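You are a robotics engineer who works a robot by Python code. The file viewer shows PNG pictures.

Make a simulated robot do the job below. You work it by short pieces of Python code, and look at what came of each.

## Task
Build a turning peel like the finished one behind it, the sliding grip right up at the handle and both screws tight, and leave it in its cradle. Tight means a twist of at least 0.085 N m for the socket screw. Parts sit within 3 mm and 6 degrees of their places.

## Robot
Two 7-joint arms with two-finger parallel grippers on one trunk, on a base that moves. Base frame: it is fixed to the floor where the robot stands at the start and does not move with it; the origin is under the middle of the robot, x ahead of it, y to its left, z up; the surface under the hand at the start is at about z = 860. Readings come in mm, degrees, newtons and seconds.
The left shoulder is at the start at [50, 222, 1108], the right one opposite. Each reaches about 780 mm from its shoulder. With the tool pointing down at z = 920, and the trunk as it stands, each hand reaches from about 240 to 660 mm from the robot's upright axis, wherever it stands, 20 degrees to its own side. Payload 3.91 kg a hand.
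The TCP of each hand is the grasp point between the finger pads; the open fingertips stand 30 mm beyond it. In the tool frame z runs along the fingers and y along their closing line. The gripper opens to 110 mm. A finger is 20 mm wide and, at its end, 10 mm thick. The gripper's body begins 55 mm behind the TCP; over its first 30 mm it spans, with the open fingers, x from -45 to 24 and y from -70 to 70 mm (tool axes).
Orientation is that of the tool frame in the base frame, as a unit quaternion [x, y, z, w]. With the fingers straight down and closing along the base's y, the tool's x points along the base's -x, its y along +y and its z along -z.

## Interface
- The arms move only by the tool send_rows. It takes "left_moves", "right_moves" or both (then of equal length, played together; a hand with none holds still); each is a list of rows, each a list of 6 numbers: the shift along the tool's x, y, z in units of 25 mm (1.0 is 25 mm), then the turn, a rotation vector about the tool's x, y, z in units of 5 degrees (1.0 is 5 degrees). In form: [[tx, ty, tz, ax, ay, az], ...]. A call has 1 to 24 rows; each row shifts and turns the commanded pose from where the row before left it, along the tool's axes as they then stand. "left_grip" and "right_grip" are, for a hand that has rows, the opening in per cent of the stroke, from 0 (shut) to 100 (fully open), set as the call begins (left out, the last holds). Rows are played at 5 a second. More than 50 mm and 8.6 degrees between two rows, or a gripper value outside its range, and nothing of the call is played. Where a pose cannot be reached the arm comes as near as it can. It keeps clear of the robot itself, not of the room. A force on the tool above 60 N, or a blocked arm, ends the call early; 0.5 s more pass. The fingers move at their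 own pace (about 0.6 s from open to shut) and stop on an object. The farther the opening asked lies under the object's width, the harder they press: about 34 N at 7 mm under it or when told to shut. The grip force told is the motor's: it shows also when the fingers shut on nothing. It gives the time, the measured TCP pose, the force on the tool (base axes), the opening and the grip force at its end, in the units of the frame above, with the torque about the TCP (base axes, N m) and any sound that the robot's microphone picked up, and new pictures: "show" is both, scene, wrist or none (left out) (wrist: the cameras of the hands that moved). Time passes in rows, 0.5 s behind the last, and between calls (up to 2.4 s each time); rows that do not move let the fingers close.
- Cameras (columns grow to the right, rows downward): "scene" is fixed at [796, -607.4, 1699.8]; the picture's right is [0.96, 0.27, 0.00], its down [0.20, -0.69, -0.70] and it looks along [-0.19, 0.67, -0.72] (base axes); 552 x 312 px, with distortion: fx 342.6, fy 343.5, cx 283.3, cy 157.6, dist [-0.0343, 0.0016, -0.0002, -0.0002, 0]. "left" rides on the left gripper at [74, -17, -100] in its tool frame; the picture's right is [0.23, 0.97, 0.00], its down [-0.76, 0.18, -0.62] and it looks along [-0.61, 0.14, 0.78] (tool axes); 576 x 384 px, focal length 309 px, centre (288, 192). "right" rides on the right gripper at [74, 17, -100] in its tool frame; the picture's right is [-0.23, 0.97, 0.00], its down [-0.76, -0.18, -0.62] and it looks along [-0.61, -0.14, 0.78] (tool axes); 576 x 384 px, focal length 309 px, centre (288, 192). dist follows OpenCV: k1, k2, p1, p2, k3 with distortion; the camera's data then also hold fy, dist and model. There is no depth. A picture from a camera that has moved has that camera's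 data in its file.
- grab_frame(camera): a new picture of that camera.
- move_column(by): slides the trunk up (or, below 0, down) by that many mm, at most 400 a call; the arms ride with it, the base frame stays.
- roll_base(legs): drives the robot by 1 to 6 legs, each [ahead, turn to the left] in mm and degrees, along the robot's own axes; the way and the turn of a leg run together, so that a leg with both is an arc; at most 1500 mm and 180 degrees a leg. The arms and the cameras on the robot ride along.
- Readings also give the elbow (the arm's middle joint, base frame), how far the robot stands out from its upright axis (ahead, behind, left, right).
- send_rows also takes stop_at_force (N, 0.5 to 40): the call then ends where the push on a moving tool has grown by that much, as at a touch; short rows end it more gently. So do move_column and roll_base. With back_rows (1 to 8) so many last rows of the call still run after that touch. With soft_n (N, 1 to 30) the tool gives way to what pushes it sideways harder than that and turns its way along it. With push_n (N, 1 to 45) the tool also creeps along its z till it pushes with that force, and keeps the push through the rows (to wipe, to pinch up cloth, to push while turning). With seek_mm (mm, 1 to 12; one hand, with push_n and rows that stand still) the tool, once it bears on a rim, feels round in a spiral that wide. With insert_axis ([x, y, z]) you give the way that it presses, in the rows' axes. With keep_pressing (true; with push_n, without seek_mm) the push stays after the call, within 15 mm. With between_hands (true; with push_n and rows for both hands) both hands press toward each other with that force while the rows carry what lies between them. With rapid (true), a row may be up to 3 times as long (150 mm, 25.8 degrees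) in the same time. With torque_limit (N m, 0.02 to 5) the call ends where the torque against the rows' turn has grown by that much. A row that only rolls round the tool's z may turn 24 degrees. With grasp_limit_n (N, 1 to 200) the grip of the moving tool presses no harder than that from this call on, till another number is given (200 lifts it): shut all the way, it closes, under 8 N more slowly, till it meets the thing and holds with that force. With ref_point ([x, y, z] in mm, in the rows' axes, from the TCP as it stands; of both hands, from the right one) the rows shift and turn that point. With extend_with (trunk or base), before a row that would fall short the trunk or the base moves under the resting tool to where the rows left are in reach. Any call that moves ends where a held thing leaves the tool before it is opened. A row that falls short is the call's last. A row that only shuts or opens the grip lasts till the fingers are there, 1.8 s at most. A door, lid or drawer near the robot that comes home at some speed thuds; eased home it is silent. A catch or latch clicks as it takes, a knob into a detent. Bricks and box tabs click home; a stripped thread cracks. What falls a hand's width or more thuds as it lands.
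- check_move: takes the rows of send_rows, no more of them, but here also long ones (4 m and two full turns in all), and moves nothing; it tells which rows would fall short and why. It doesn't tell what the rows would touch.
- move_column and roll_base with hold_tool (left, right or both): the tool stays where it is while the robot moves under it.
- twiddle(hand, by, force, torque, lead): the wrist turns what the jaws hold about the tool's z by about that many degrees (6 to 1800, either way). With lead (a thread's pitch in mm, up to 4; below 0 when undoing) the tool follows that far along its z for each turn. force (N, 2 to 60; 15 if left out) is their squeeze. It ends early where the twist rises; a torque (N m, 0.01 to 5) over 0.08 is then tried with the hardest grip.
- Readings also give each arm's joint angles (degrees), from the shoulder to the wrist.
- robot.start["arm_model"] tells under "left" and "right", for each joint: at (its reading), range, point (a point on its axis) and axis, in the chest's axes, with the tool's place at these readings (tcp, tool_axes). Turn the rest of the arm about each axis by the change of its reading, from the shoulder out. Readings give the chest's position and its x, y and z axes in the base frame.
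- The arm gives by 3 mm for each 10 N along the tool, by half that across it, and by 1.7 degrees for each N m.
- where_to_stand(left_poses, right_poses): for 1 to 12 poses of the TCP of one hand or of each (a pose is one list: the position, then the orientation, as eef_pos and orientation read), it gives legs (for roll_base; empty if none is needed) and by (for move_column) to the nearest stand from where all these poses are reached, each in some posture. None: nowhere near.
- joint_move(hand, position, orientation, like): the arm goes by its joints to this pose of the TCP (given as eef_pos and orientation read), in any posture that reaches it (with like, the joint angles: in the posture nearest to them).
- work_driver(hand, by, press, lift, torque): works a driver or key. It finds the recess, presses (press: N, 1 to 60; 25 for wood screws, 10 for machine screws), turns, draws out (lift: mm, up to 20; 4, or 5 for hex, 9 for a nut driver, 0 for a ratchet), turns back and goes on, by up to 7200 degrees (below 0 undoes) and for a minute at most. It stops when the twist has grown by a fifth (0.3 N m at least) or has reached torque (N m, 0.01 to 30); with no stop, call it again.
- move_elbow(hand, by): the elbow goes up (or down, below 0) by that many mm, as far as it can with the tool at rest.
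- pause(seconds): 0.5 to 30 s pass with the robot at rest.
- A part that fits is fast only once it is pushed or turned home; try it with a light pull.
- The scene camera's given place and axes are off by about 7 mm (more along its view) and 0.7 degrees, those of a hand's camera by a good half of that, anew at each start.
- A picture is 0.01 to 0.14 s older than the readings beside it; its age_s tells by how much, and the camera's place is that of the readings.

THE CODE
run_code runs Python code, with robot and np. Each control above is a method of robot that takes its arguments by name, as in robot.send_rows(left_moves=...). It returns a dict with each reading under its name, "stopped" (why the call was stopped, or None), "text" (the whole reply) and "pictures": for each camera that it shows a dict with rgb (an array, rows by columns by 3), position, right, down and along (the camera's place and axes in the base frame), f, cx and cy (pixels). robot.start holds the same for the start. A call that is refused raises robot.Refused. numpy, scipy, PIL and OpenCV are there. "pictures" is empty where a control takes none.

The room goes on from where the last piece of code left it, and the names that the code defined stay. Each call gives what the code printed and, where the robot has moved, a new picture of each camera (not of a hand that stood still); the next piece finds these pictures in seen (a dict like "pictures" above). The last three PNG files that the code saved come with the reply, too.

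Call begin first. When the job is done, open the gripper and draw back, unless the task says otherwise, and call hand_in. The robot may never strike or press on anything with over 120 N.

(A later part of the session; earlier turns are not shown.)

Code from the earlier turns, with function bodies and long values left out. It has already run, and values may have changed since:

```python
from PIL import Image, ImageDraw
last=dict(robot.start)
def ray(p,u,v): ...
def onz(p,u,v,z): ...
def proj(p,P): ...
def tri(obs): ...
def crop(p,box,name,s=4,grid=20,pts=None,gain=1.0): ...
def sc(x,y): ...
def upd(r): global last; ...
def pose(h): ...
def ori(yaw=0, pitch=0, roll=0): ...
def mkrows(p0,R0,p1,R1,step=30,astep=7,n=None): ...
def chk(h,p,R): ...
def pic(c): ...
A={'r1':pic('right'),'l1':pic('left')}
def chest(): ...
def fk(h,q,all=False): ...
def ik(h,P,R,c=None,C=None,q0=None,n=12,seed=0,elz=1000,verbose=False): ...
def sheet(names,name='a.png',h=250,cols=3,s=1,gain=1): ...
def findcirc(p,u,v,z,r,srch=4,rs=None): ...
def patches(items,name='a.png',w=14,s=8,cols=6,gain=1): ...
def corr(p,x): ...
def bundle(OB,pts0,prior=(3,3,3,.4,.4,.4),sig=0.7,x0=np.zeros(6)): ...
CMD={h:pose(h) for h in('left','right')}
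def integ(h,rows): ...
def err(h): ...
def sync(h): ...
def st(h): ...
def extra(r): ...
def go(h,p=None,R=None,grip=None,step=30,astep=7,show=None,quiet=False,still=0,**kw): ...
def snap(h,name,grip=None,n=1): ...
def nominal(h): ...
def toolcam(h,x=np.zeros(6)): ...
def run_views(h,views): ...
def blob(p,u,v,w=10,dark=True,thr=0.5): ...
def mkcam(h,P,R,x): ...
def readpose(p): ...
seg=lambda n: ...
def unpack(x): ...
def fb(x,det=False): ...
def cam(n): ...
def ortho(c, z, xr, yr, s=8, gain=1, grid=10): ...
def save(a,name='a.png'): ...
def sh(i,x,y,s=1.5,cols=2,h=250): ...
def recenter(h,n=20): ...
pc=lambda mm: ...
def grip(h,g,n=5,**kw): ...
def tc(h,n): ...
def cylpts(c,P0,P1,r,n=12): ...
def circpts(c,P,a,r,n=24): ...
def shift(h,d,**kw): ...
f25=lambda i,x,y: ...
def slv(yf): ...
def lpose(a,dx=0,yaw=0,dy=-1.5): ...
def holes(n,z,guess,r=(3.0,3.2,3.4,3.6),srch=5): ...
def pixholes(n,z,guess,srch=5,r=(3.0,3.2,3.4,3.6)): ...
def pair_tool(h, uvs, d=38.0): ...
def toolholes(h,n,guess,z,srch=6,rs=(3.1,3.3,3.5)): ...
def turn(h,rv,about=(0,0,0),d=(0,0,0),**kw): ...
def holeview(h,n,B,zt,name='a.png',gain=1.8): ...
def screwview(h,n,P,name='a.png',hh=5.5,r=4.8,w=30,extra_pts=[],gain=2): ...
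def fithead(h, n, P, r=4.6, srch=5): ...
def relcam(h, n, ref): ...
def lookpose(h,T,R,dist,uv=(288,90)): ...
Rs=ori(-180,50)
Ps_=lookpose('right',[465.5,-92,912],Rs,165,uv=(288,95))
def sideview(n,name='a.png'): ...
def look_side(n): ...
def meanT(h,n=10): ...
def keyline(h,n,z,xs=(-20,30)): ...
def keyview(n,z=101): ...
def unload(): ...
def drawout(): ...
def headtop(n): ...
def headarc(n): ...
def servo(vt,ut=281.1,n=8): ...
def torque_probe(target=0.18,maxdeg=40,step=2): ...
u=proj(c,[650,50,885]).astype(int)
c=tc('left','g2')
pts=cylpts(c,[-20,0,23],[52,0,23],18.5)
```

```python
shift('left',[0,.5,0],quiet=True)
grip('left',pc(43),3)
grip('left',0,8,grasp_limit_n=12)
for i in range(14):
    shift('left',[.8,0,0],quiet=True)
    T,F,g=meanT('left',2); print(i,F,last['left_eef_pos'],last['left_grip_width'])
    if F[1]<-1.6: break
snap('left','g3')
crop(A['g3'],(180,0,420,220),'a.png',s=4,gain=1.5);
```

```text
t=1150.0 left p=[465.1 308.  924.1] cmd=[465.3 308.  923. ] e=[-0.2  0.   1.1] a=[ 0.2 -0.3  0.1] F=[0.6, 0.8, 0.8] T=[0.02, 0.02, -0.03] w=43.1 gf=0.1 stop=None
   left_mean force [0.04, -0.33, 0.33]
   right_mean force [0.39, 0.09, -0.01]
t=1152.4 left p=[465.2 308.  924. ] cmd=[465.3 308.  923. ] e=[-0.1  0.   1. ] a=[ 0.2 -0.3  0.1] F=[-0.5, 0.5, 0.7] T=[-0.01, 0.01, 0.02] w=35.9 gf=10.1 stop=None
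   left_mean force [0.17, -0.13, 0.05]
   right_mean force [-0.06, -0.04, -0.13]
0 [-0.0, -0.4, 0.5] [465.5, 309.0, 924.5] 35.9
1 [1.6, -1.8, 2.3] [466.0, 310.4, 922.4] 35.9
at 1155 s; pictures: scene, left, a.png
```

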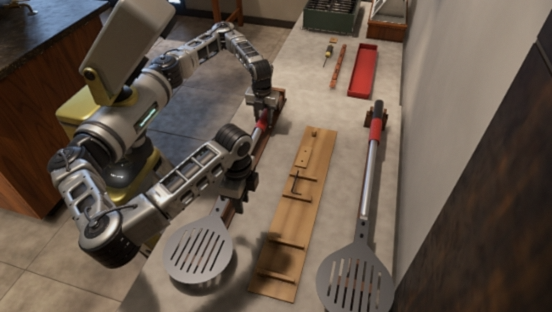

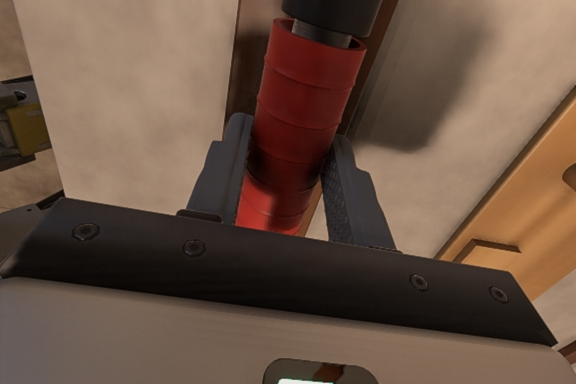

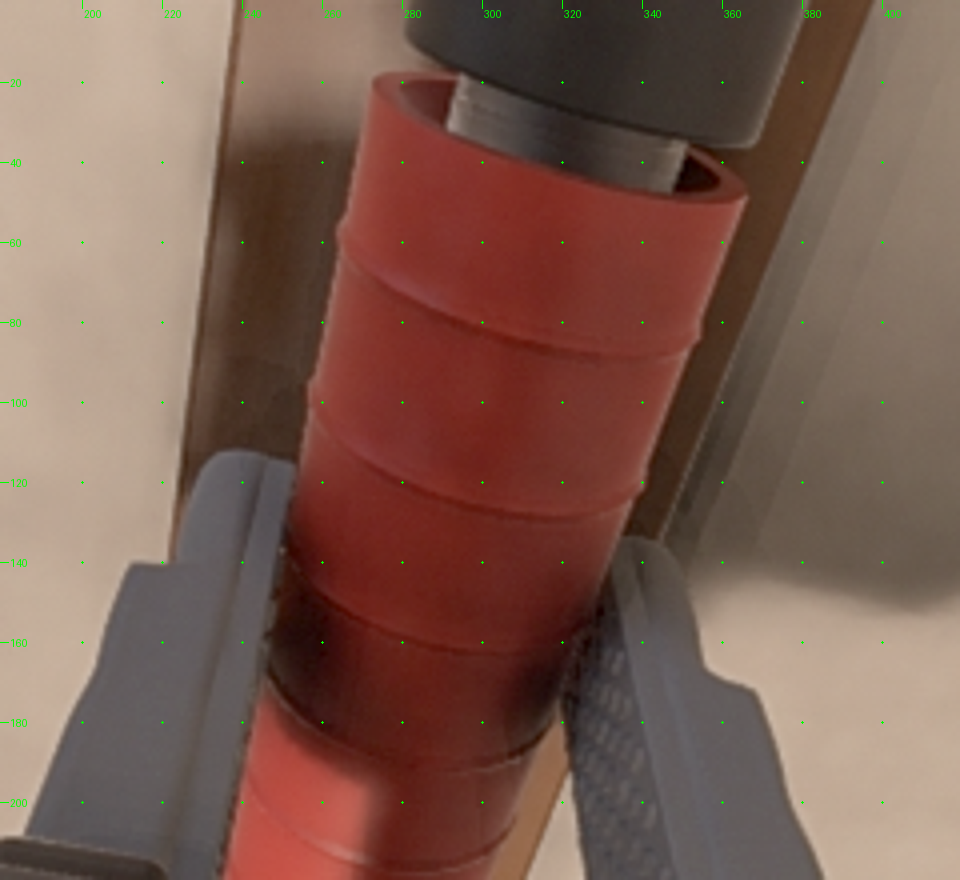

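```python
shift('left',[0,0,-1.5],quiet=True); print(meanT('left',3),last['left_eef_pos'])
for i in range(12):
    shift('left',[.7,0,0],quiet=True)
    T,F,g=meanT('left',3); print(i,F,last['left_eef_pos'],last['left_grip_width'])
    if F[1]<-1.6: break
snap('left','g4')
crop(A['g4'],(180,0,420,220),'a.png',s=4,gain=1.5);
```

```text
([-0.003, 0.01, 0.0], [-0.2, -0.2, 0.3], 10.0) [466.0, 310.5, 922.5]
0 [0.8, 0.1, -0.5] [464.2, 311.5, 924.8] 35.9
1 [-0.0, -0.4, -0.7] [463.8, 311.7, 923.4] 35.9
2 [0.3, 0.7, -0.7] [463.9, 311.7, 923.4] 35.9
3 [-0.2, -0.6, -0.3] [464.3, 312.0, 924.1] 35.9
4 [0.2, -0.0, 0.3] [464.0, 312.9, 923.7] 35.9
5 [-0.1, -0.5, 0.2] [465.6, 315.1, 923.8] 35.9
6 [0.4, -1.2, 0.9] [465.4, 315.7, 923.7] 35.9
7 [0.0, -1.5, 0.0] [465.4, 315.7, 923.7] 35.9
8 [0.4, -1.3, 0.4] [465.5, 315.7, 923.5] 35.9
9 [-1.5, -3.6, 0.0] [464.5, 315.9, 924.2] 35.9
at 1170 s; pictures: scene, left, a.png
```

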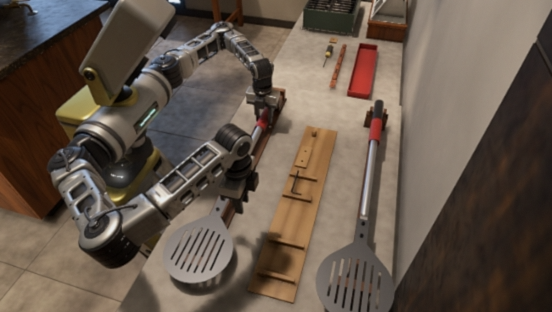

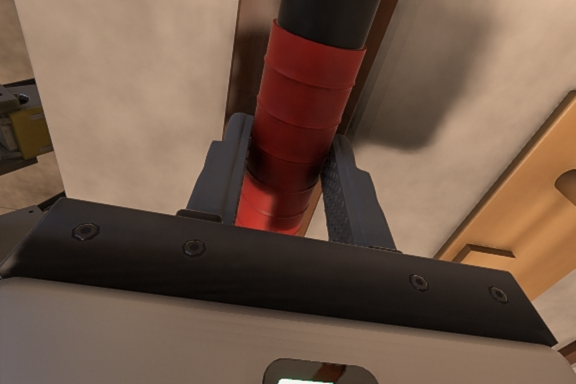

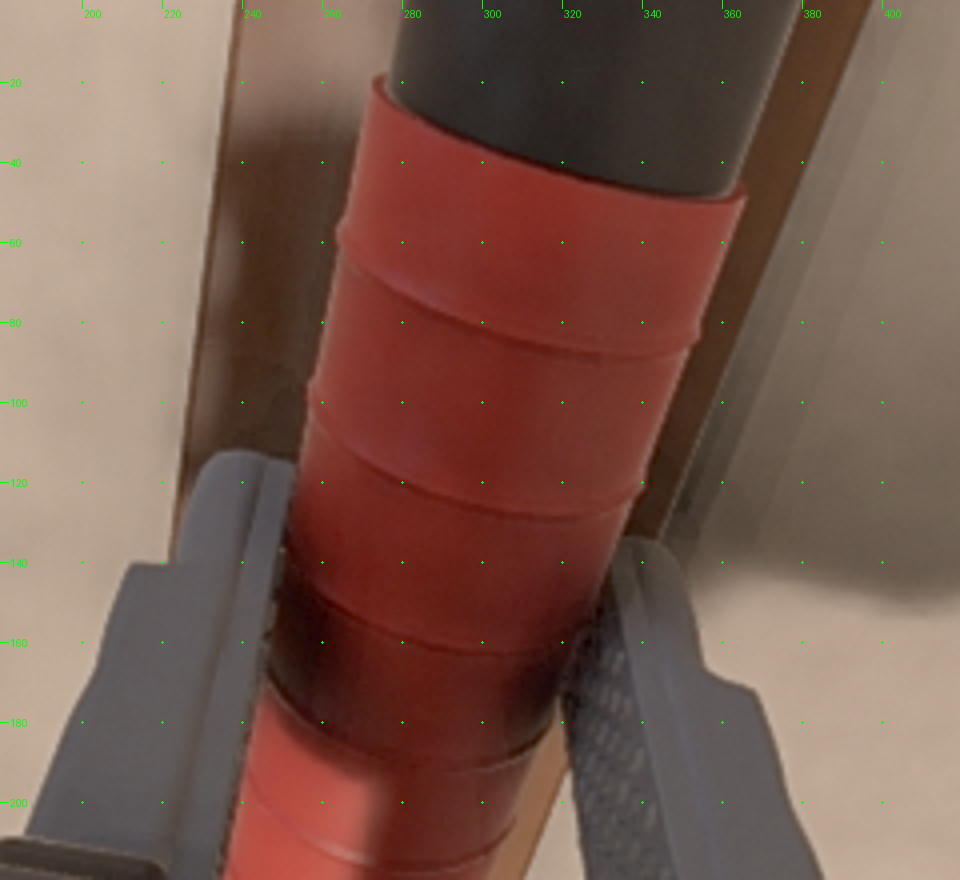

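```python
shift('left',[-.3,0,.8],quiet=True); print(meanT('left',3),last['left_eef_pos'])
grip('left',pc(43),4)
grip('left',pc(60),4)
go('left',CMD['left'][0]+np.array([0,0,40]),step=8,stop_at_force=4)
go('left',[465,355,1000],ori(-90))
snap('left','g5')
c=cam('g5')
save(ortho(c,902,(425,505),(240,420),s=6,gain=1.7,grid=10),'a.png')
u=proj(c,[465.3,367,915]).astype(int)
crop(A['g5'],(u[0]-50,max(0,u[1]-35),u[0]+50,u[1]+35),'b.png',s=10,gain=1.8,grid=0);
```

```text
([0.007, -0.003, 0.007], [-0.3, -0.1, 0.9], 9.3) [465.1, 316.0, 923.6]
t=1172.8 left p=[465.1 316.  923.6] cmd=[465.3 316.3 923.7] e=[-0.2 -0.3 -0.1] a=[ 0.1 -0.4  0.1] F=[-0.1, 0.3, 0.2] T=[0.0, -0.03, 0.03] w=43.2 gf=0.0 stop=None
   left_mean force [0.03, 0.17, 0.18]
   right_mean force [-0.13, 0.08, -0.29]
t=1174.0 left p=[465.1 316.  923.6] cmd=[465.3 316.3 923.7] e=[-0.2 -0.3 -0.1] a=[ 0.1 -0.4  0.1] F=[0.4, 0.1, 0.2] T=[-0.01, -0.01, -0.01] w=60.0 gf=0.0 stop=None
   left_mean force [-0.02, 0.0, 0.0]
   right_mean force [0.19, -0.08, -0.04]
t=1176.1 left p=[464.3 316.4 963.8] cmd=[465.3 316.3 963.7] e=[-1.   0.1  0.1] a=[ 0.1 -0.4  0.1] F=[-0.2, 0.1, -1.0] T=[-0.03, 0.02, -0.03] w=60.0 gf=0.1 stop=None
t=1176.9 left p=[ 463.3  354.7 1000.2] cmd=[ 465.  355. 1000.] e=[-1.7 -0.3  0.2] a=[ 0.  -0.3  0.2] F=[0.7, -0.5, -0.7] T=[-0.01, 0.01, 0.01] w=60.0 gf=0.1 stop=None
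at 1177 s; pictures: scene, left, a.png, b.png
```

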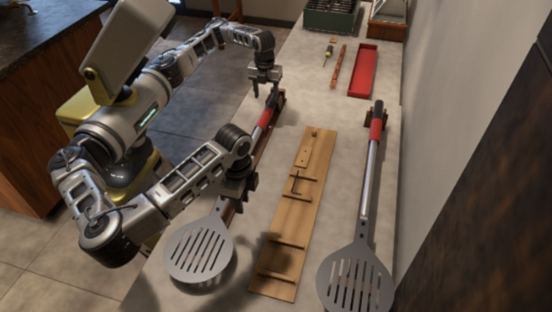

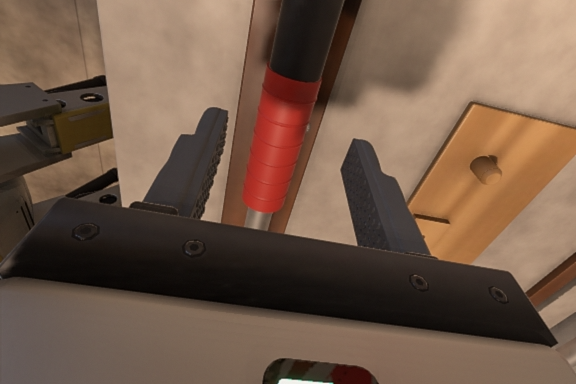

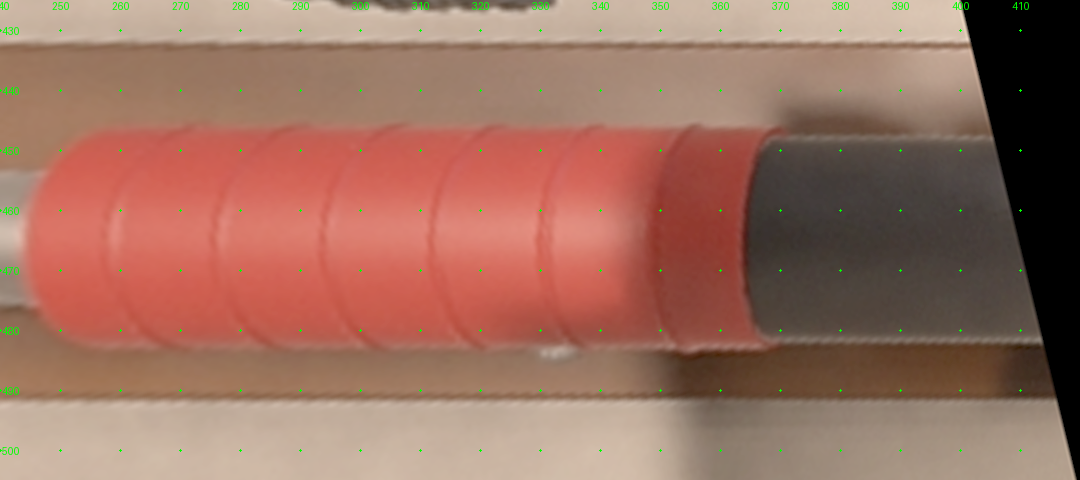

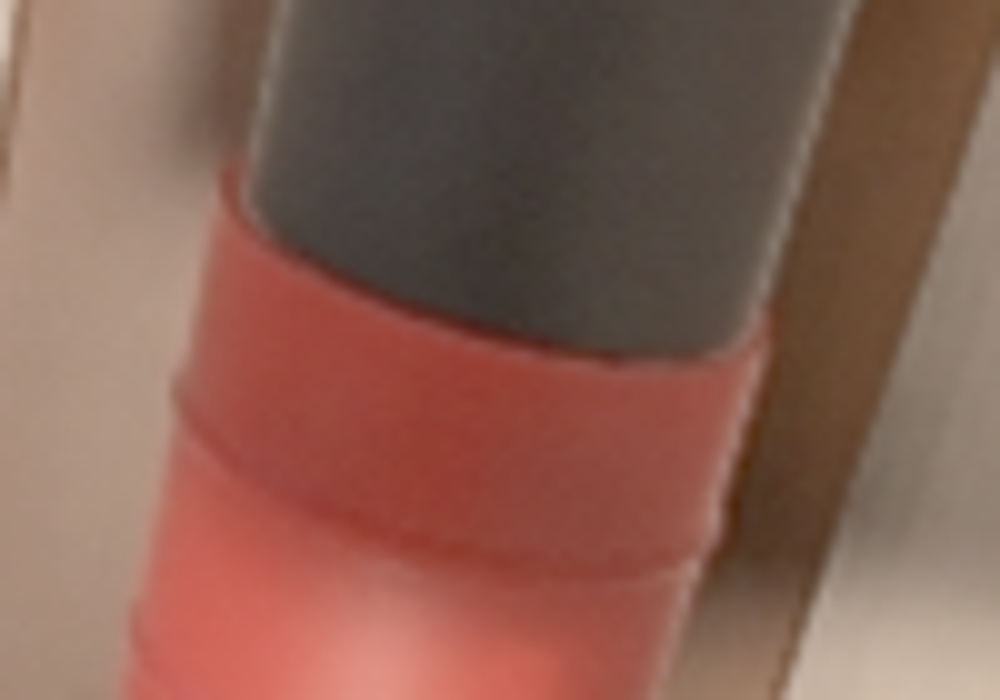

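```python
go('left',[465,316,1000],ori(-90))
snap('left','g6')
c=cam('g6'); u=proj(c,[465.3,367,915]).astype(int)
a=np.array(crop(A['g6'],(u[0]-50,max(0,u[1]-25),u[0]+50,max(0,u[1]-25)+60),'a.png',s=9,gain=1.8,grid=0))
go('left',[465,470,1050],ori(-90))
snap('left','g7')
save(A['g7']['rgb'],'b.png')
go('left',[470,300,1080],ori(-90))
grip('right',pc(60),3)
go('right',[530,-200,1050],ori(-90),quiet=True)
look_side('s4')
sideview('s4','c.png');
```

```text
t=1178.1 left p=[ 462.3  314.6 1001.9] cmd=[ 465.  316. 1000.] e=[-2.7 -1.4  1.9] a=[ 0.1 -0.4 -0. ] F=[0.0, 0.0, 0.4] T=[0.01, 0.03, -0.02] w=60.0 gf=0.1 stop=None
t=1180.0 left p=[ 464.4  470.9 1049.3] cmd=[ 465.  470. 1050.] e=[-0.6  0.9 -0.7] a=[ 0.  -0.3 -0. ] F=[-0.4, -0.9, 0.8] T=[0.02, 0.01, 0.01] w=60.0 gf=0.1 stop=None
t=1181.9 left p=[ 466.6  300.8 1078.1] cmd=[ 470.  300. 1080.] e=[-3.4  0.8 -1.9] a=[ 0.2 -0.3  0.3] F=[0.0, 0.0, -0.1] T=[0.01, -0.01, 0.03] w=60.0 gf=0.1 stop=None
t=1182.8 right p=[ 560.2 -148.1 1037.6] cmd=[ 560. -150. 1040.] e=[ 0.2  1.9 -2.4] a=[-0.3  0.  -0. ] F=[0.4, 0.9, 0.8] T=[0.01, 0.02, -0.02] w=60.2 gf=0.1 stop=None
   left_mean force [-0.06, 0.14, 0.12]
   right_mean force [-0.53, 0.05, 0.02]
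at 1192 s; pictures: scene, right, left, a.png, b.png, c.png
```

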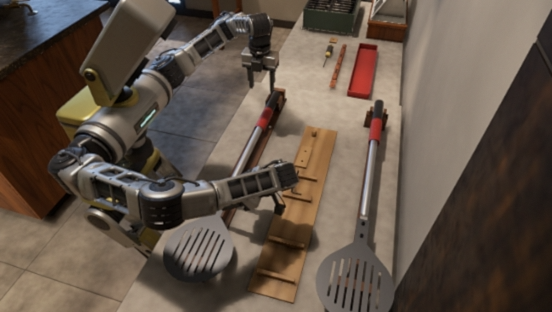

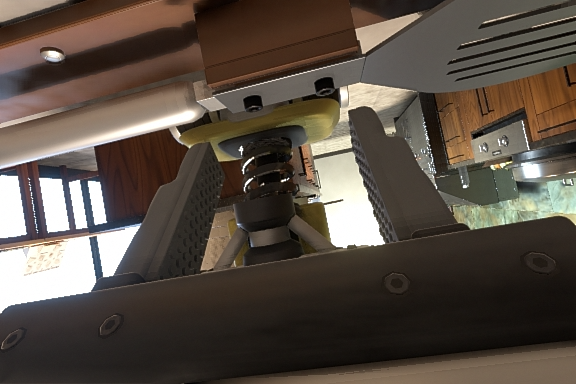

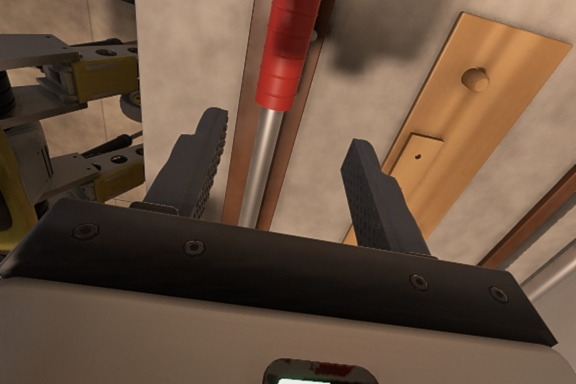

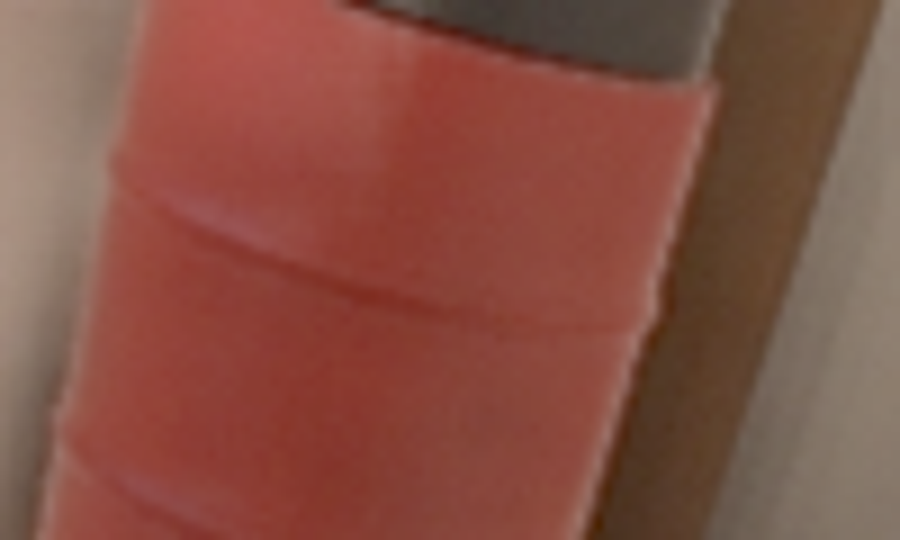

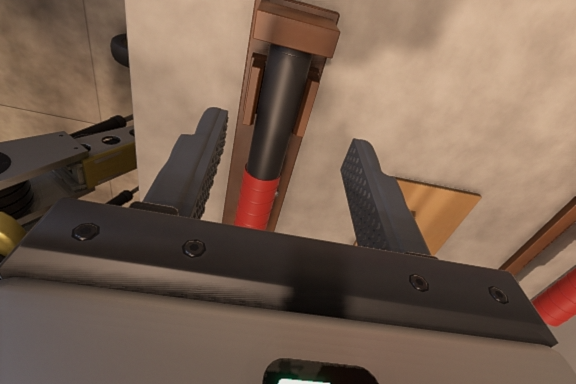

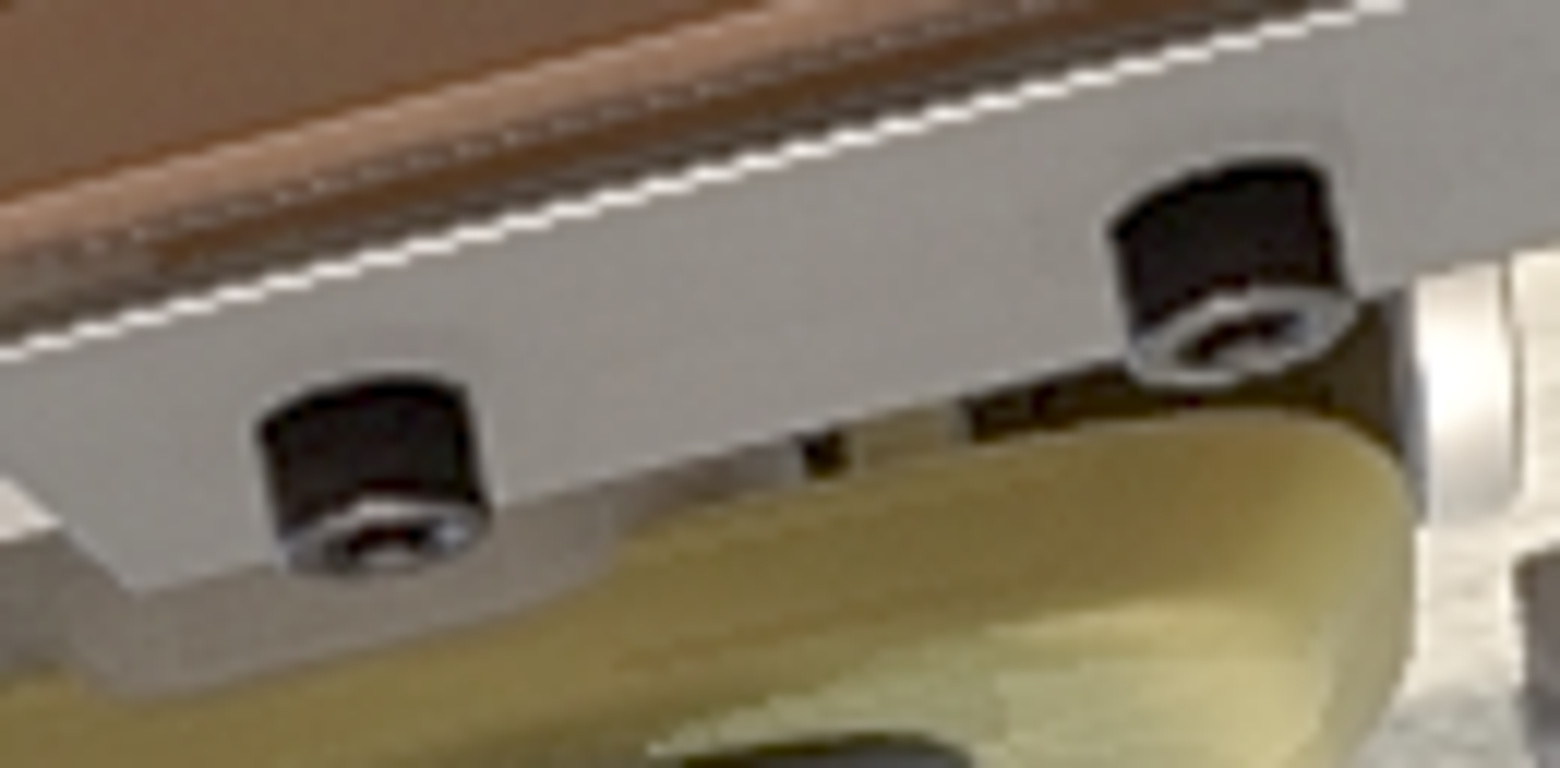

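```python
go('right',Ps_+[0,0,35],Rs,step=10,quiet=True)
go('right',[510,-200,1030],ori(-180,30),quiet=True)
go('right',[480,-200,1080],ori(-90),quiet=True)
go('right',[465,-110,1100],ori(-90),grip=100,grasp_limit_n=200)
snap('right','f1')
c=cam('f1')
save(ortho(c,906,(360,570),(-360,0),s=3,gain=1.3,grid=20),'a.png')
```

```text
t=1198.7 right p=[ 466.3 -108.1 1101.9] cmd=[ 465. -110. 1100.] e=[1.3 1.9 1.9] a=[-0.2  0.1 -0.1] F=[0.5, -0.1, 0.9] T=[0.0, -0.02, -0.01] w=109.4 gf=0.0 stop=None
at 1199 s; pictures: scene, right, a.png
```

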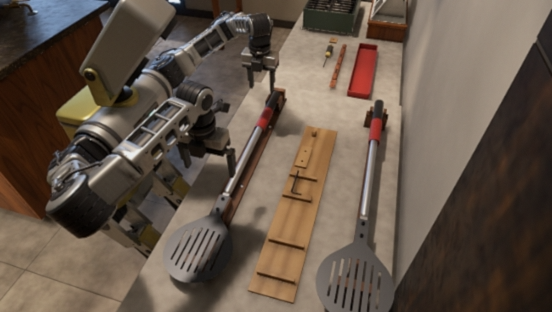

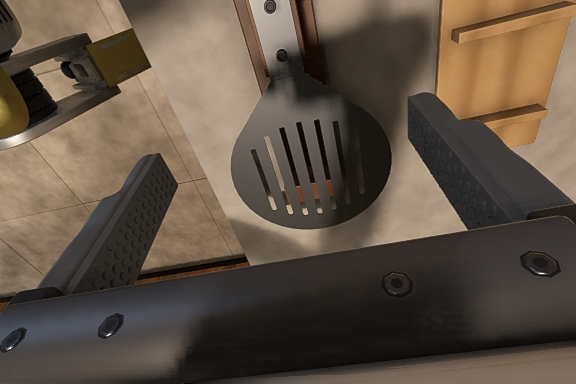

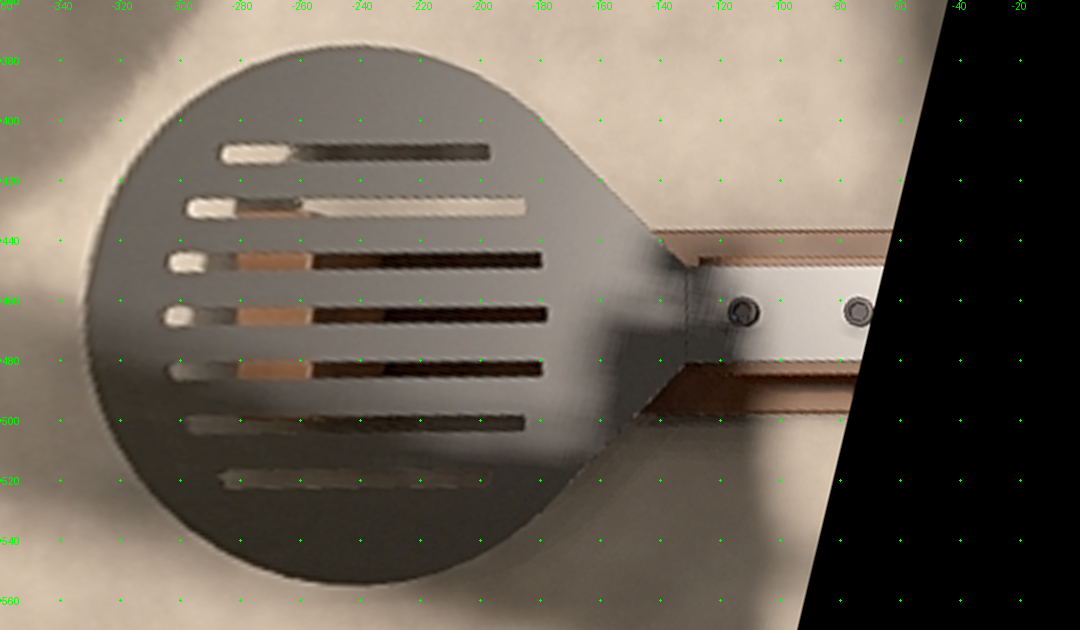

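```python
go('right',[420,-280,1130],ori(-60))
go('left',[465,370,1090],ori(-90),grip=100,grasp_limit_n=200)
r=upd(robot.pause(seconds=8)); extra(r)
snap('left','f2')
c=cam('f2'); u=proj(c,[465.3,367,915]).astype(int)
crop(A['f2'],(u[0]-50,max(0,u[1]-35),u[0]+50,max(0,u[1]-35)+70),'a.png',s=9,gain=1.8,grid=0)
go('left',[400,330,1140],ori(-80))
s=robot.grab_frame(camera='scene'); s=s['pictures']['scene'] if 'pictures' in s else s
s0=robot.start['pictures']['scene']['rgb']
both=np.vstack([np.array(Image.fromarray(x).resize((1104,624),Image.BICUBIC)) for x in (s0,s['rgb'])])
save(both,'b.png'); st('left'); st('right')
```

```text
t=1200.6 right p=[ 420.3 -278.7 1129.9] cmd=[ 420. -280. 1130.] e=[ 0.3  1.3 -0.1] a=[-0.2 -0.1  0.5] F=[-0.2, 0.5, -0.2] T=[-0.01, 0.0, -0.01] w=109.4 gf=0.1 stop=None
t=1201.6 left p=[ 463.6  371.8 1087.3] cmd=[ 465.  370. 1090.] e=[-1.4  1.8 -2.7] a=[-0.1 -0.2 -0. ] F=[0.4, 0.3, -0.1] T=[-0.02, 0.03, 0.0] w=109.9 gf=0.3 stop=None
   left_mean force [0.12, -0.1, -0.12]
   right_mean force [0.06, -0.07, 0.05]
t=1211.1 left p=[ 396.3  329.  1138.1] cmd=[ 400.  330. 1140.] e=[-3.7 -1.  -1.9] a=[ 0.2 -0.3 -0.2] F=[1.0, -0.8, 0.2] T=[0.02, 0.03, 0.02] w=109.9 gf=0.0 stop=None
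t=1211.1 left p=[ 396.3  329.  1138.1] cmd=[ 400.  330. 1140.] e=[-3.7 -1.  -1.9] a=[ 0.2 -0.3 -0.2] F=[1.0, -0.8, 0.2] T=[0.02, 0.03, 0.02] w=109.9 gf=0.0 stop=None
t=1211.1 right p=[ 420.5 -278.3 1130.1] cmd=[ 420. -280. 1130.] e=[0.5 1.7 0.1] a=[-0.3 -0.1  0.2] F=[-0.2, 0.2, -0.5] T=[0.0, 0.0, 0.01] w=109.4 gf=0.1 stop=None
at 1211 s; pictures: scene, right, left, a.png, b.png
```

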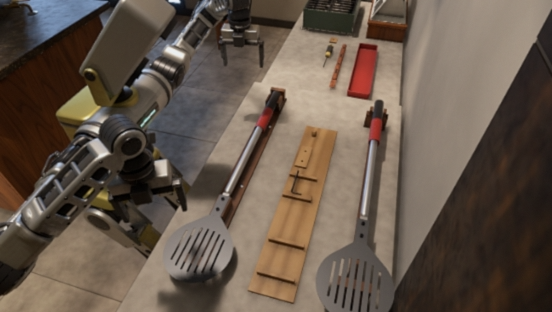

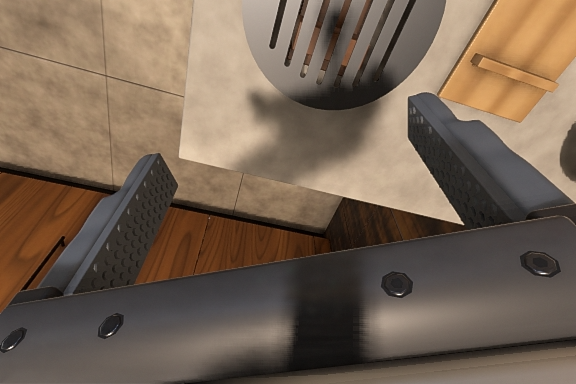

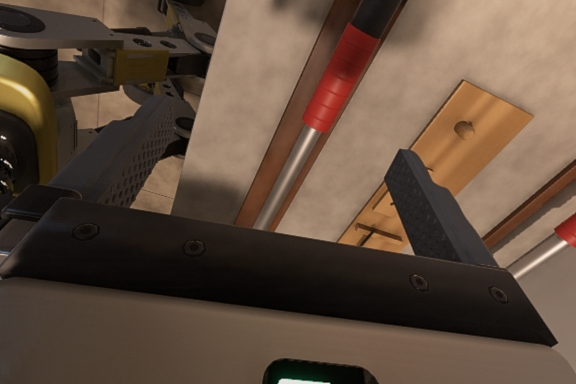

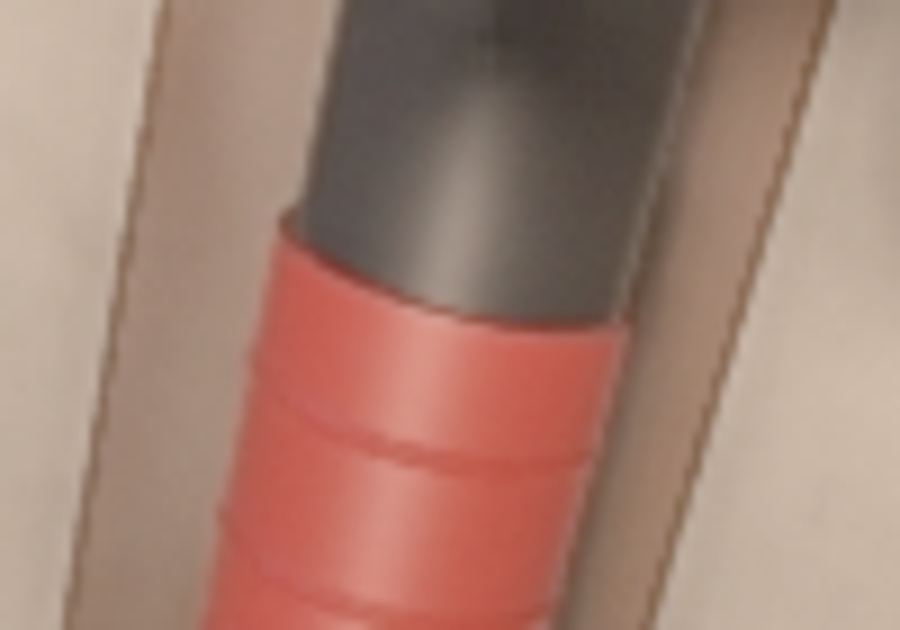

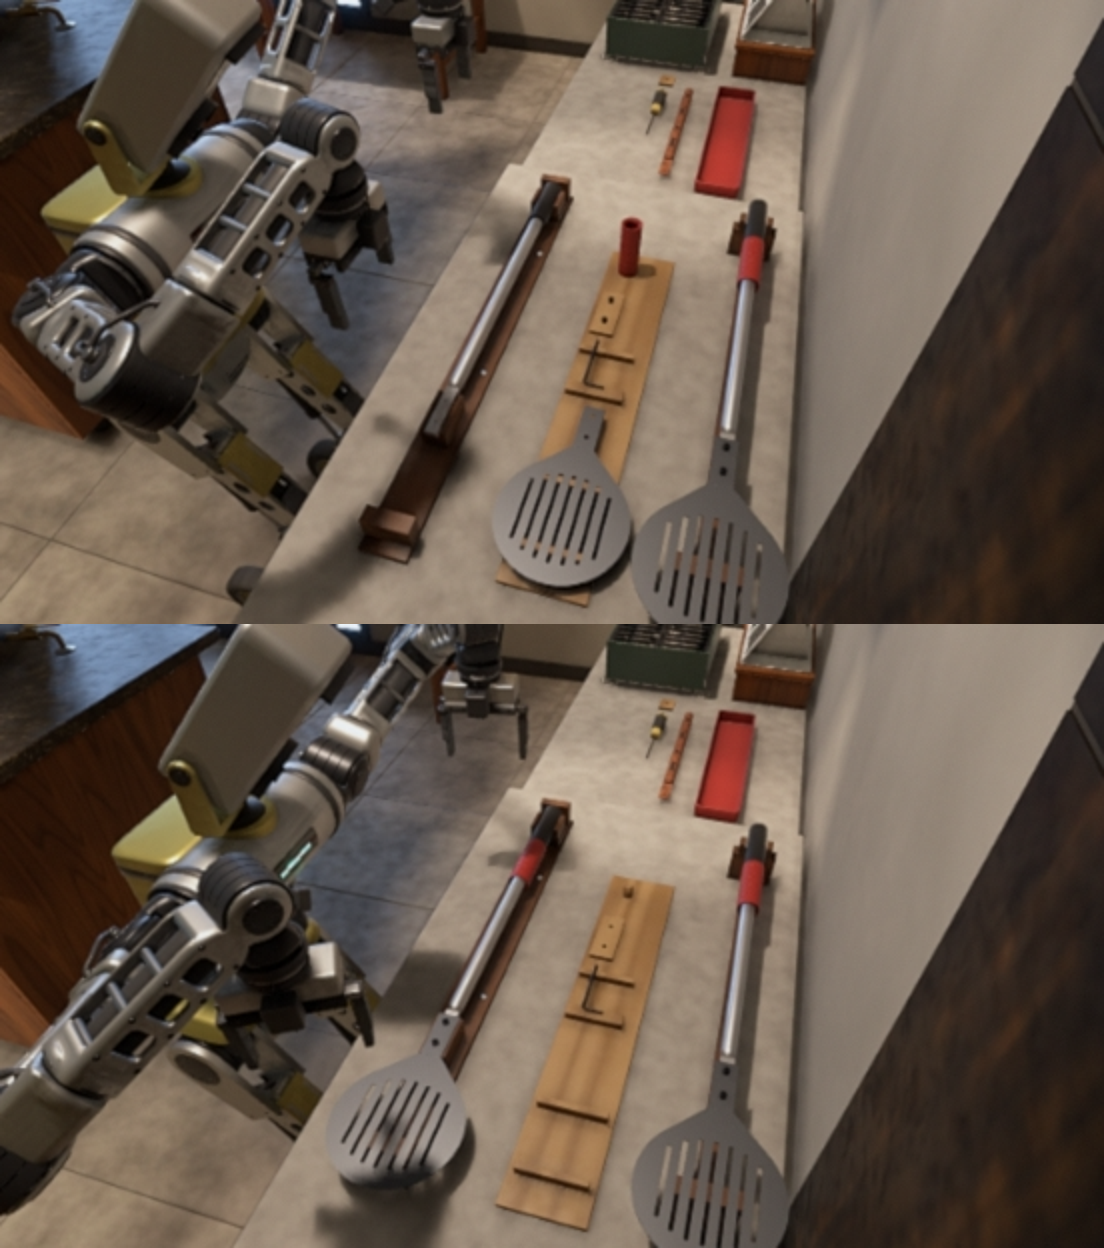

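Request:
hand_in()

```text
Handed in.
```

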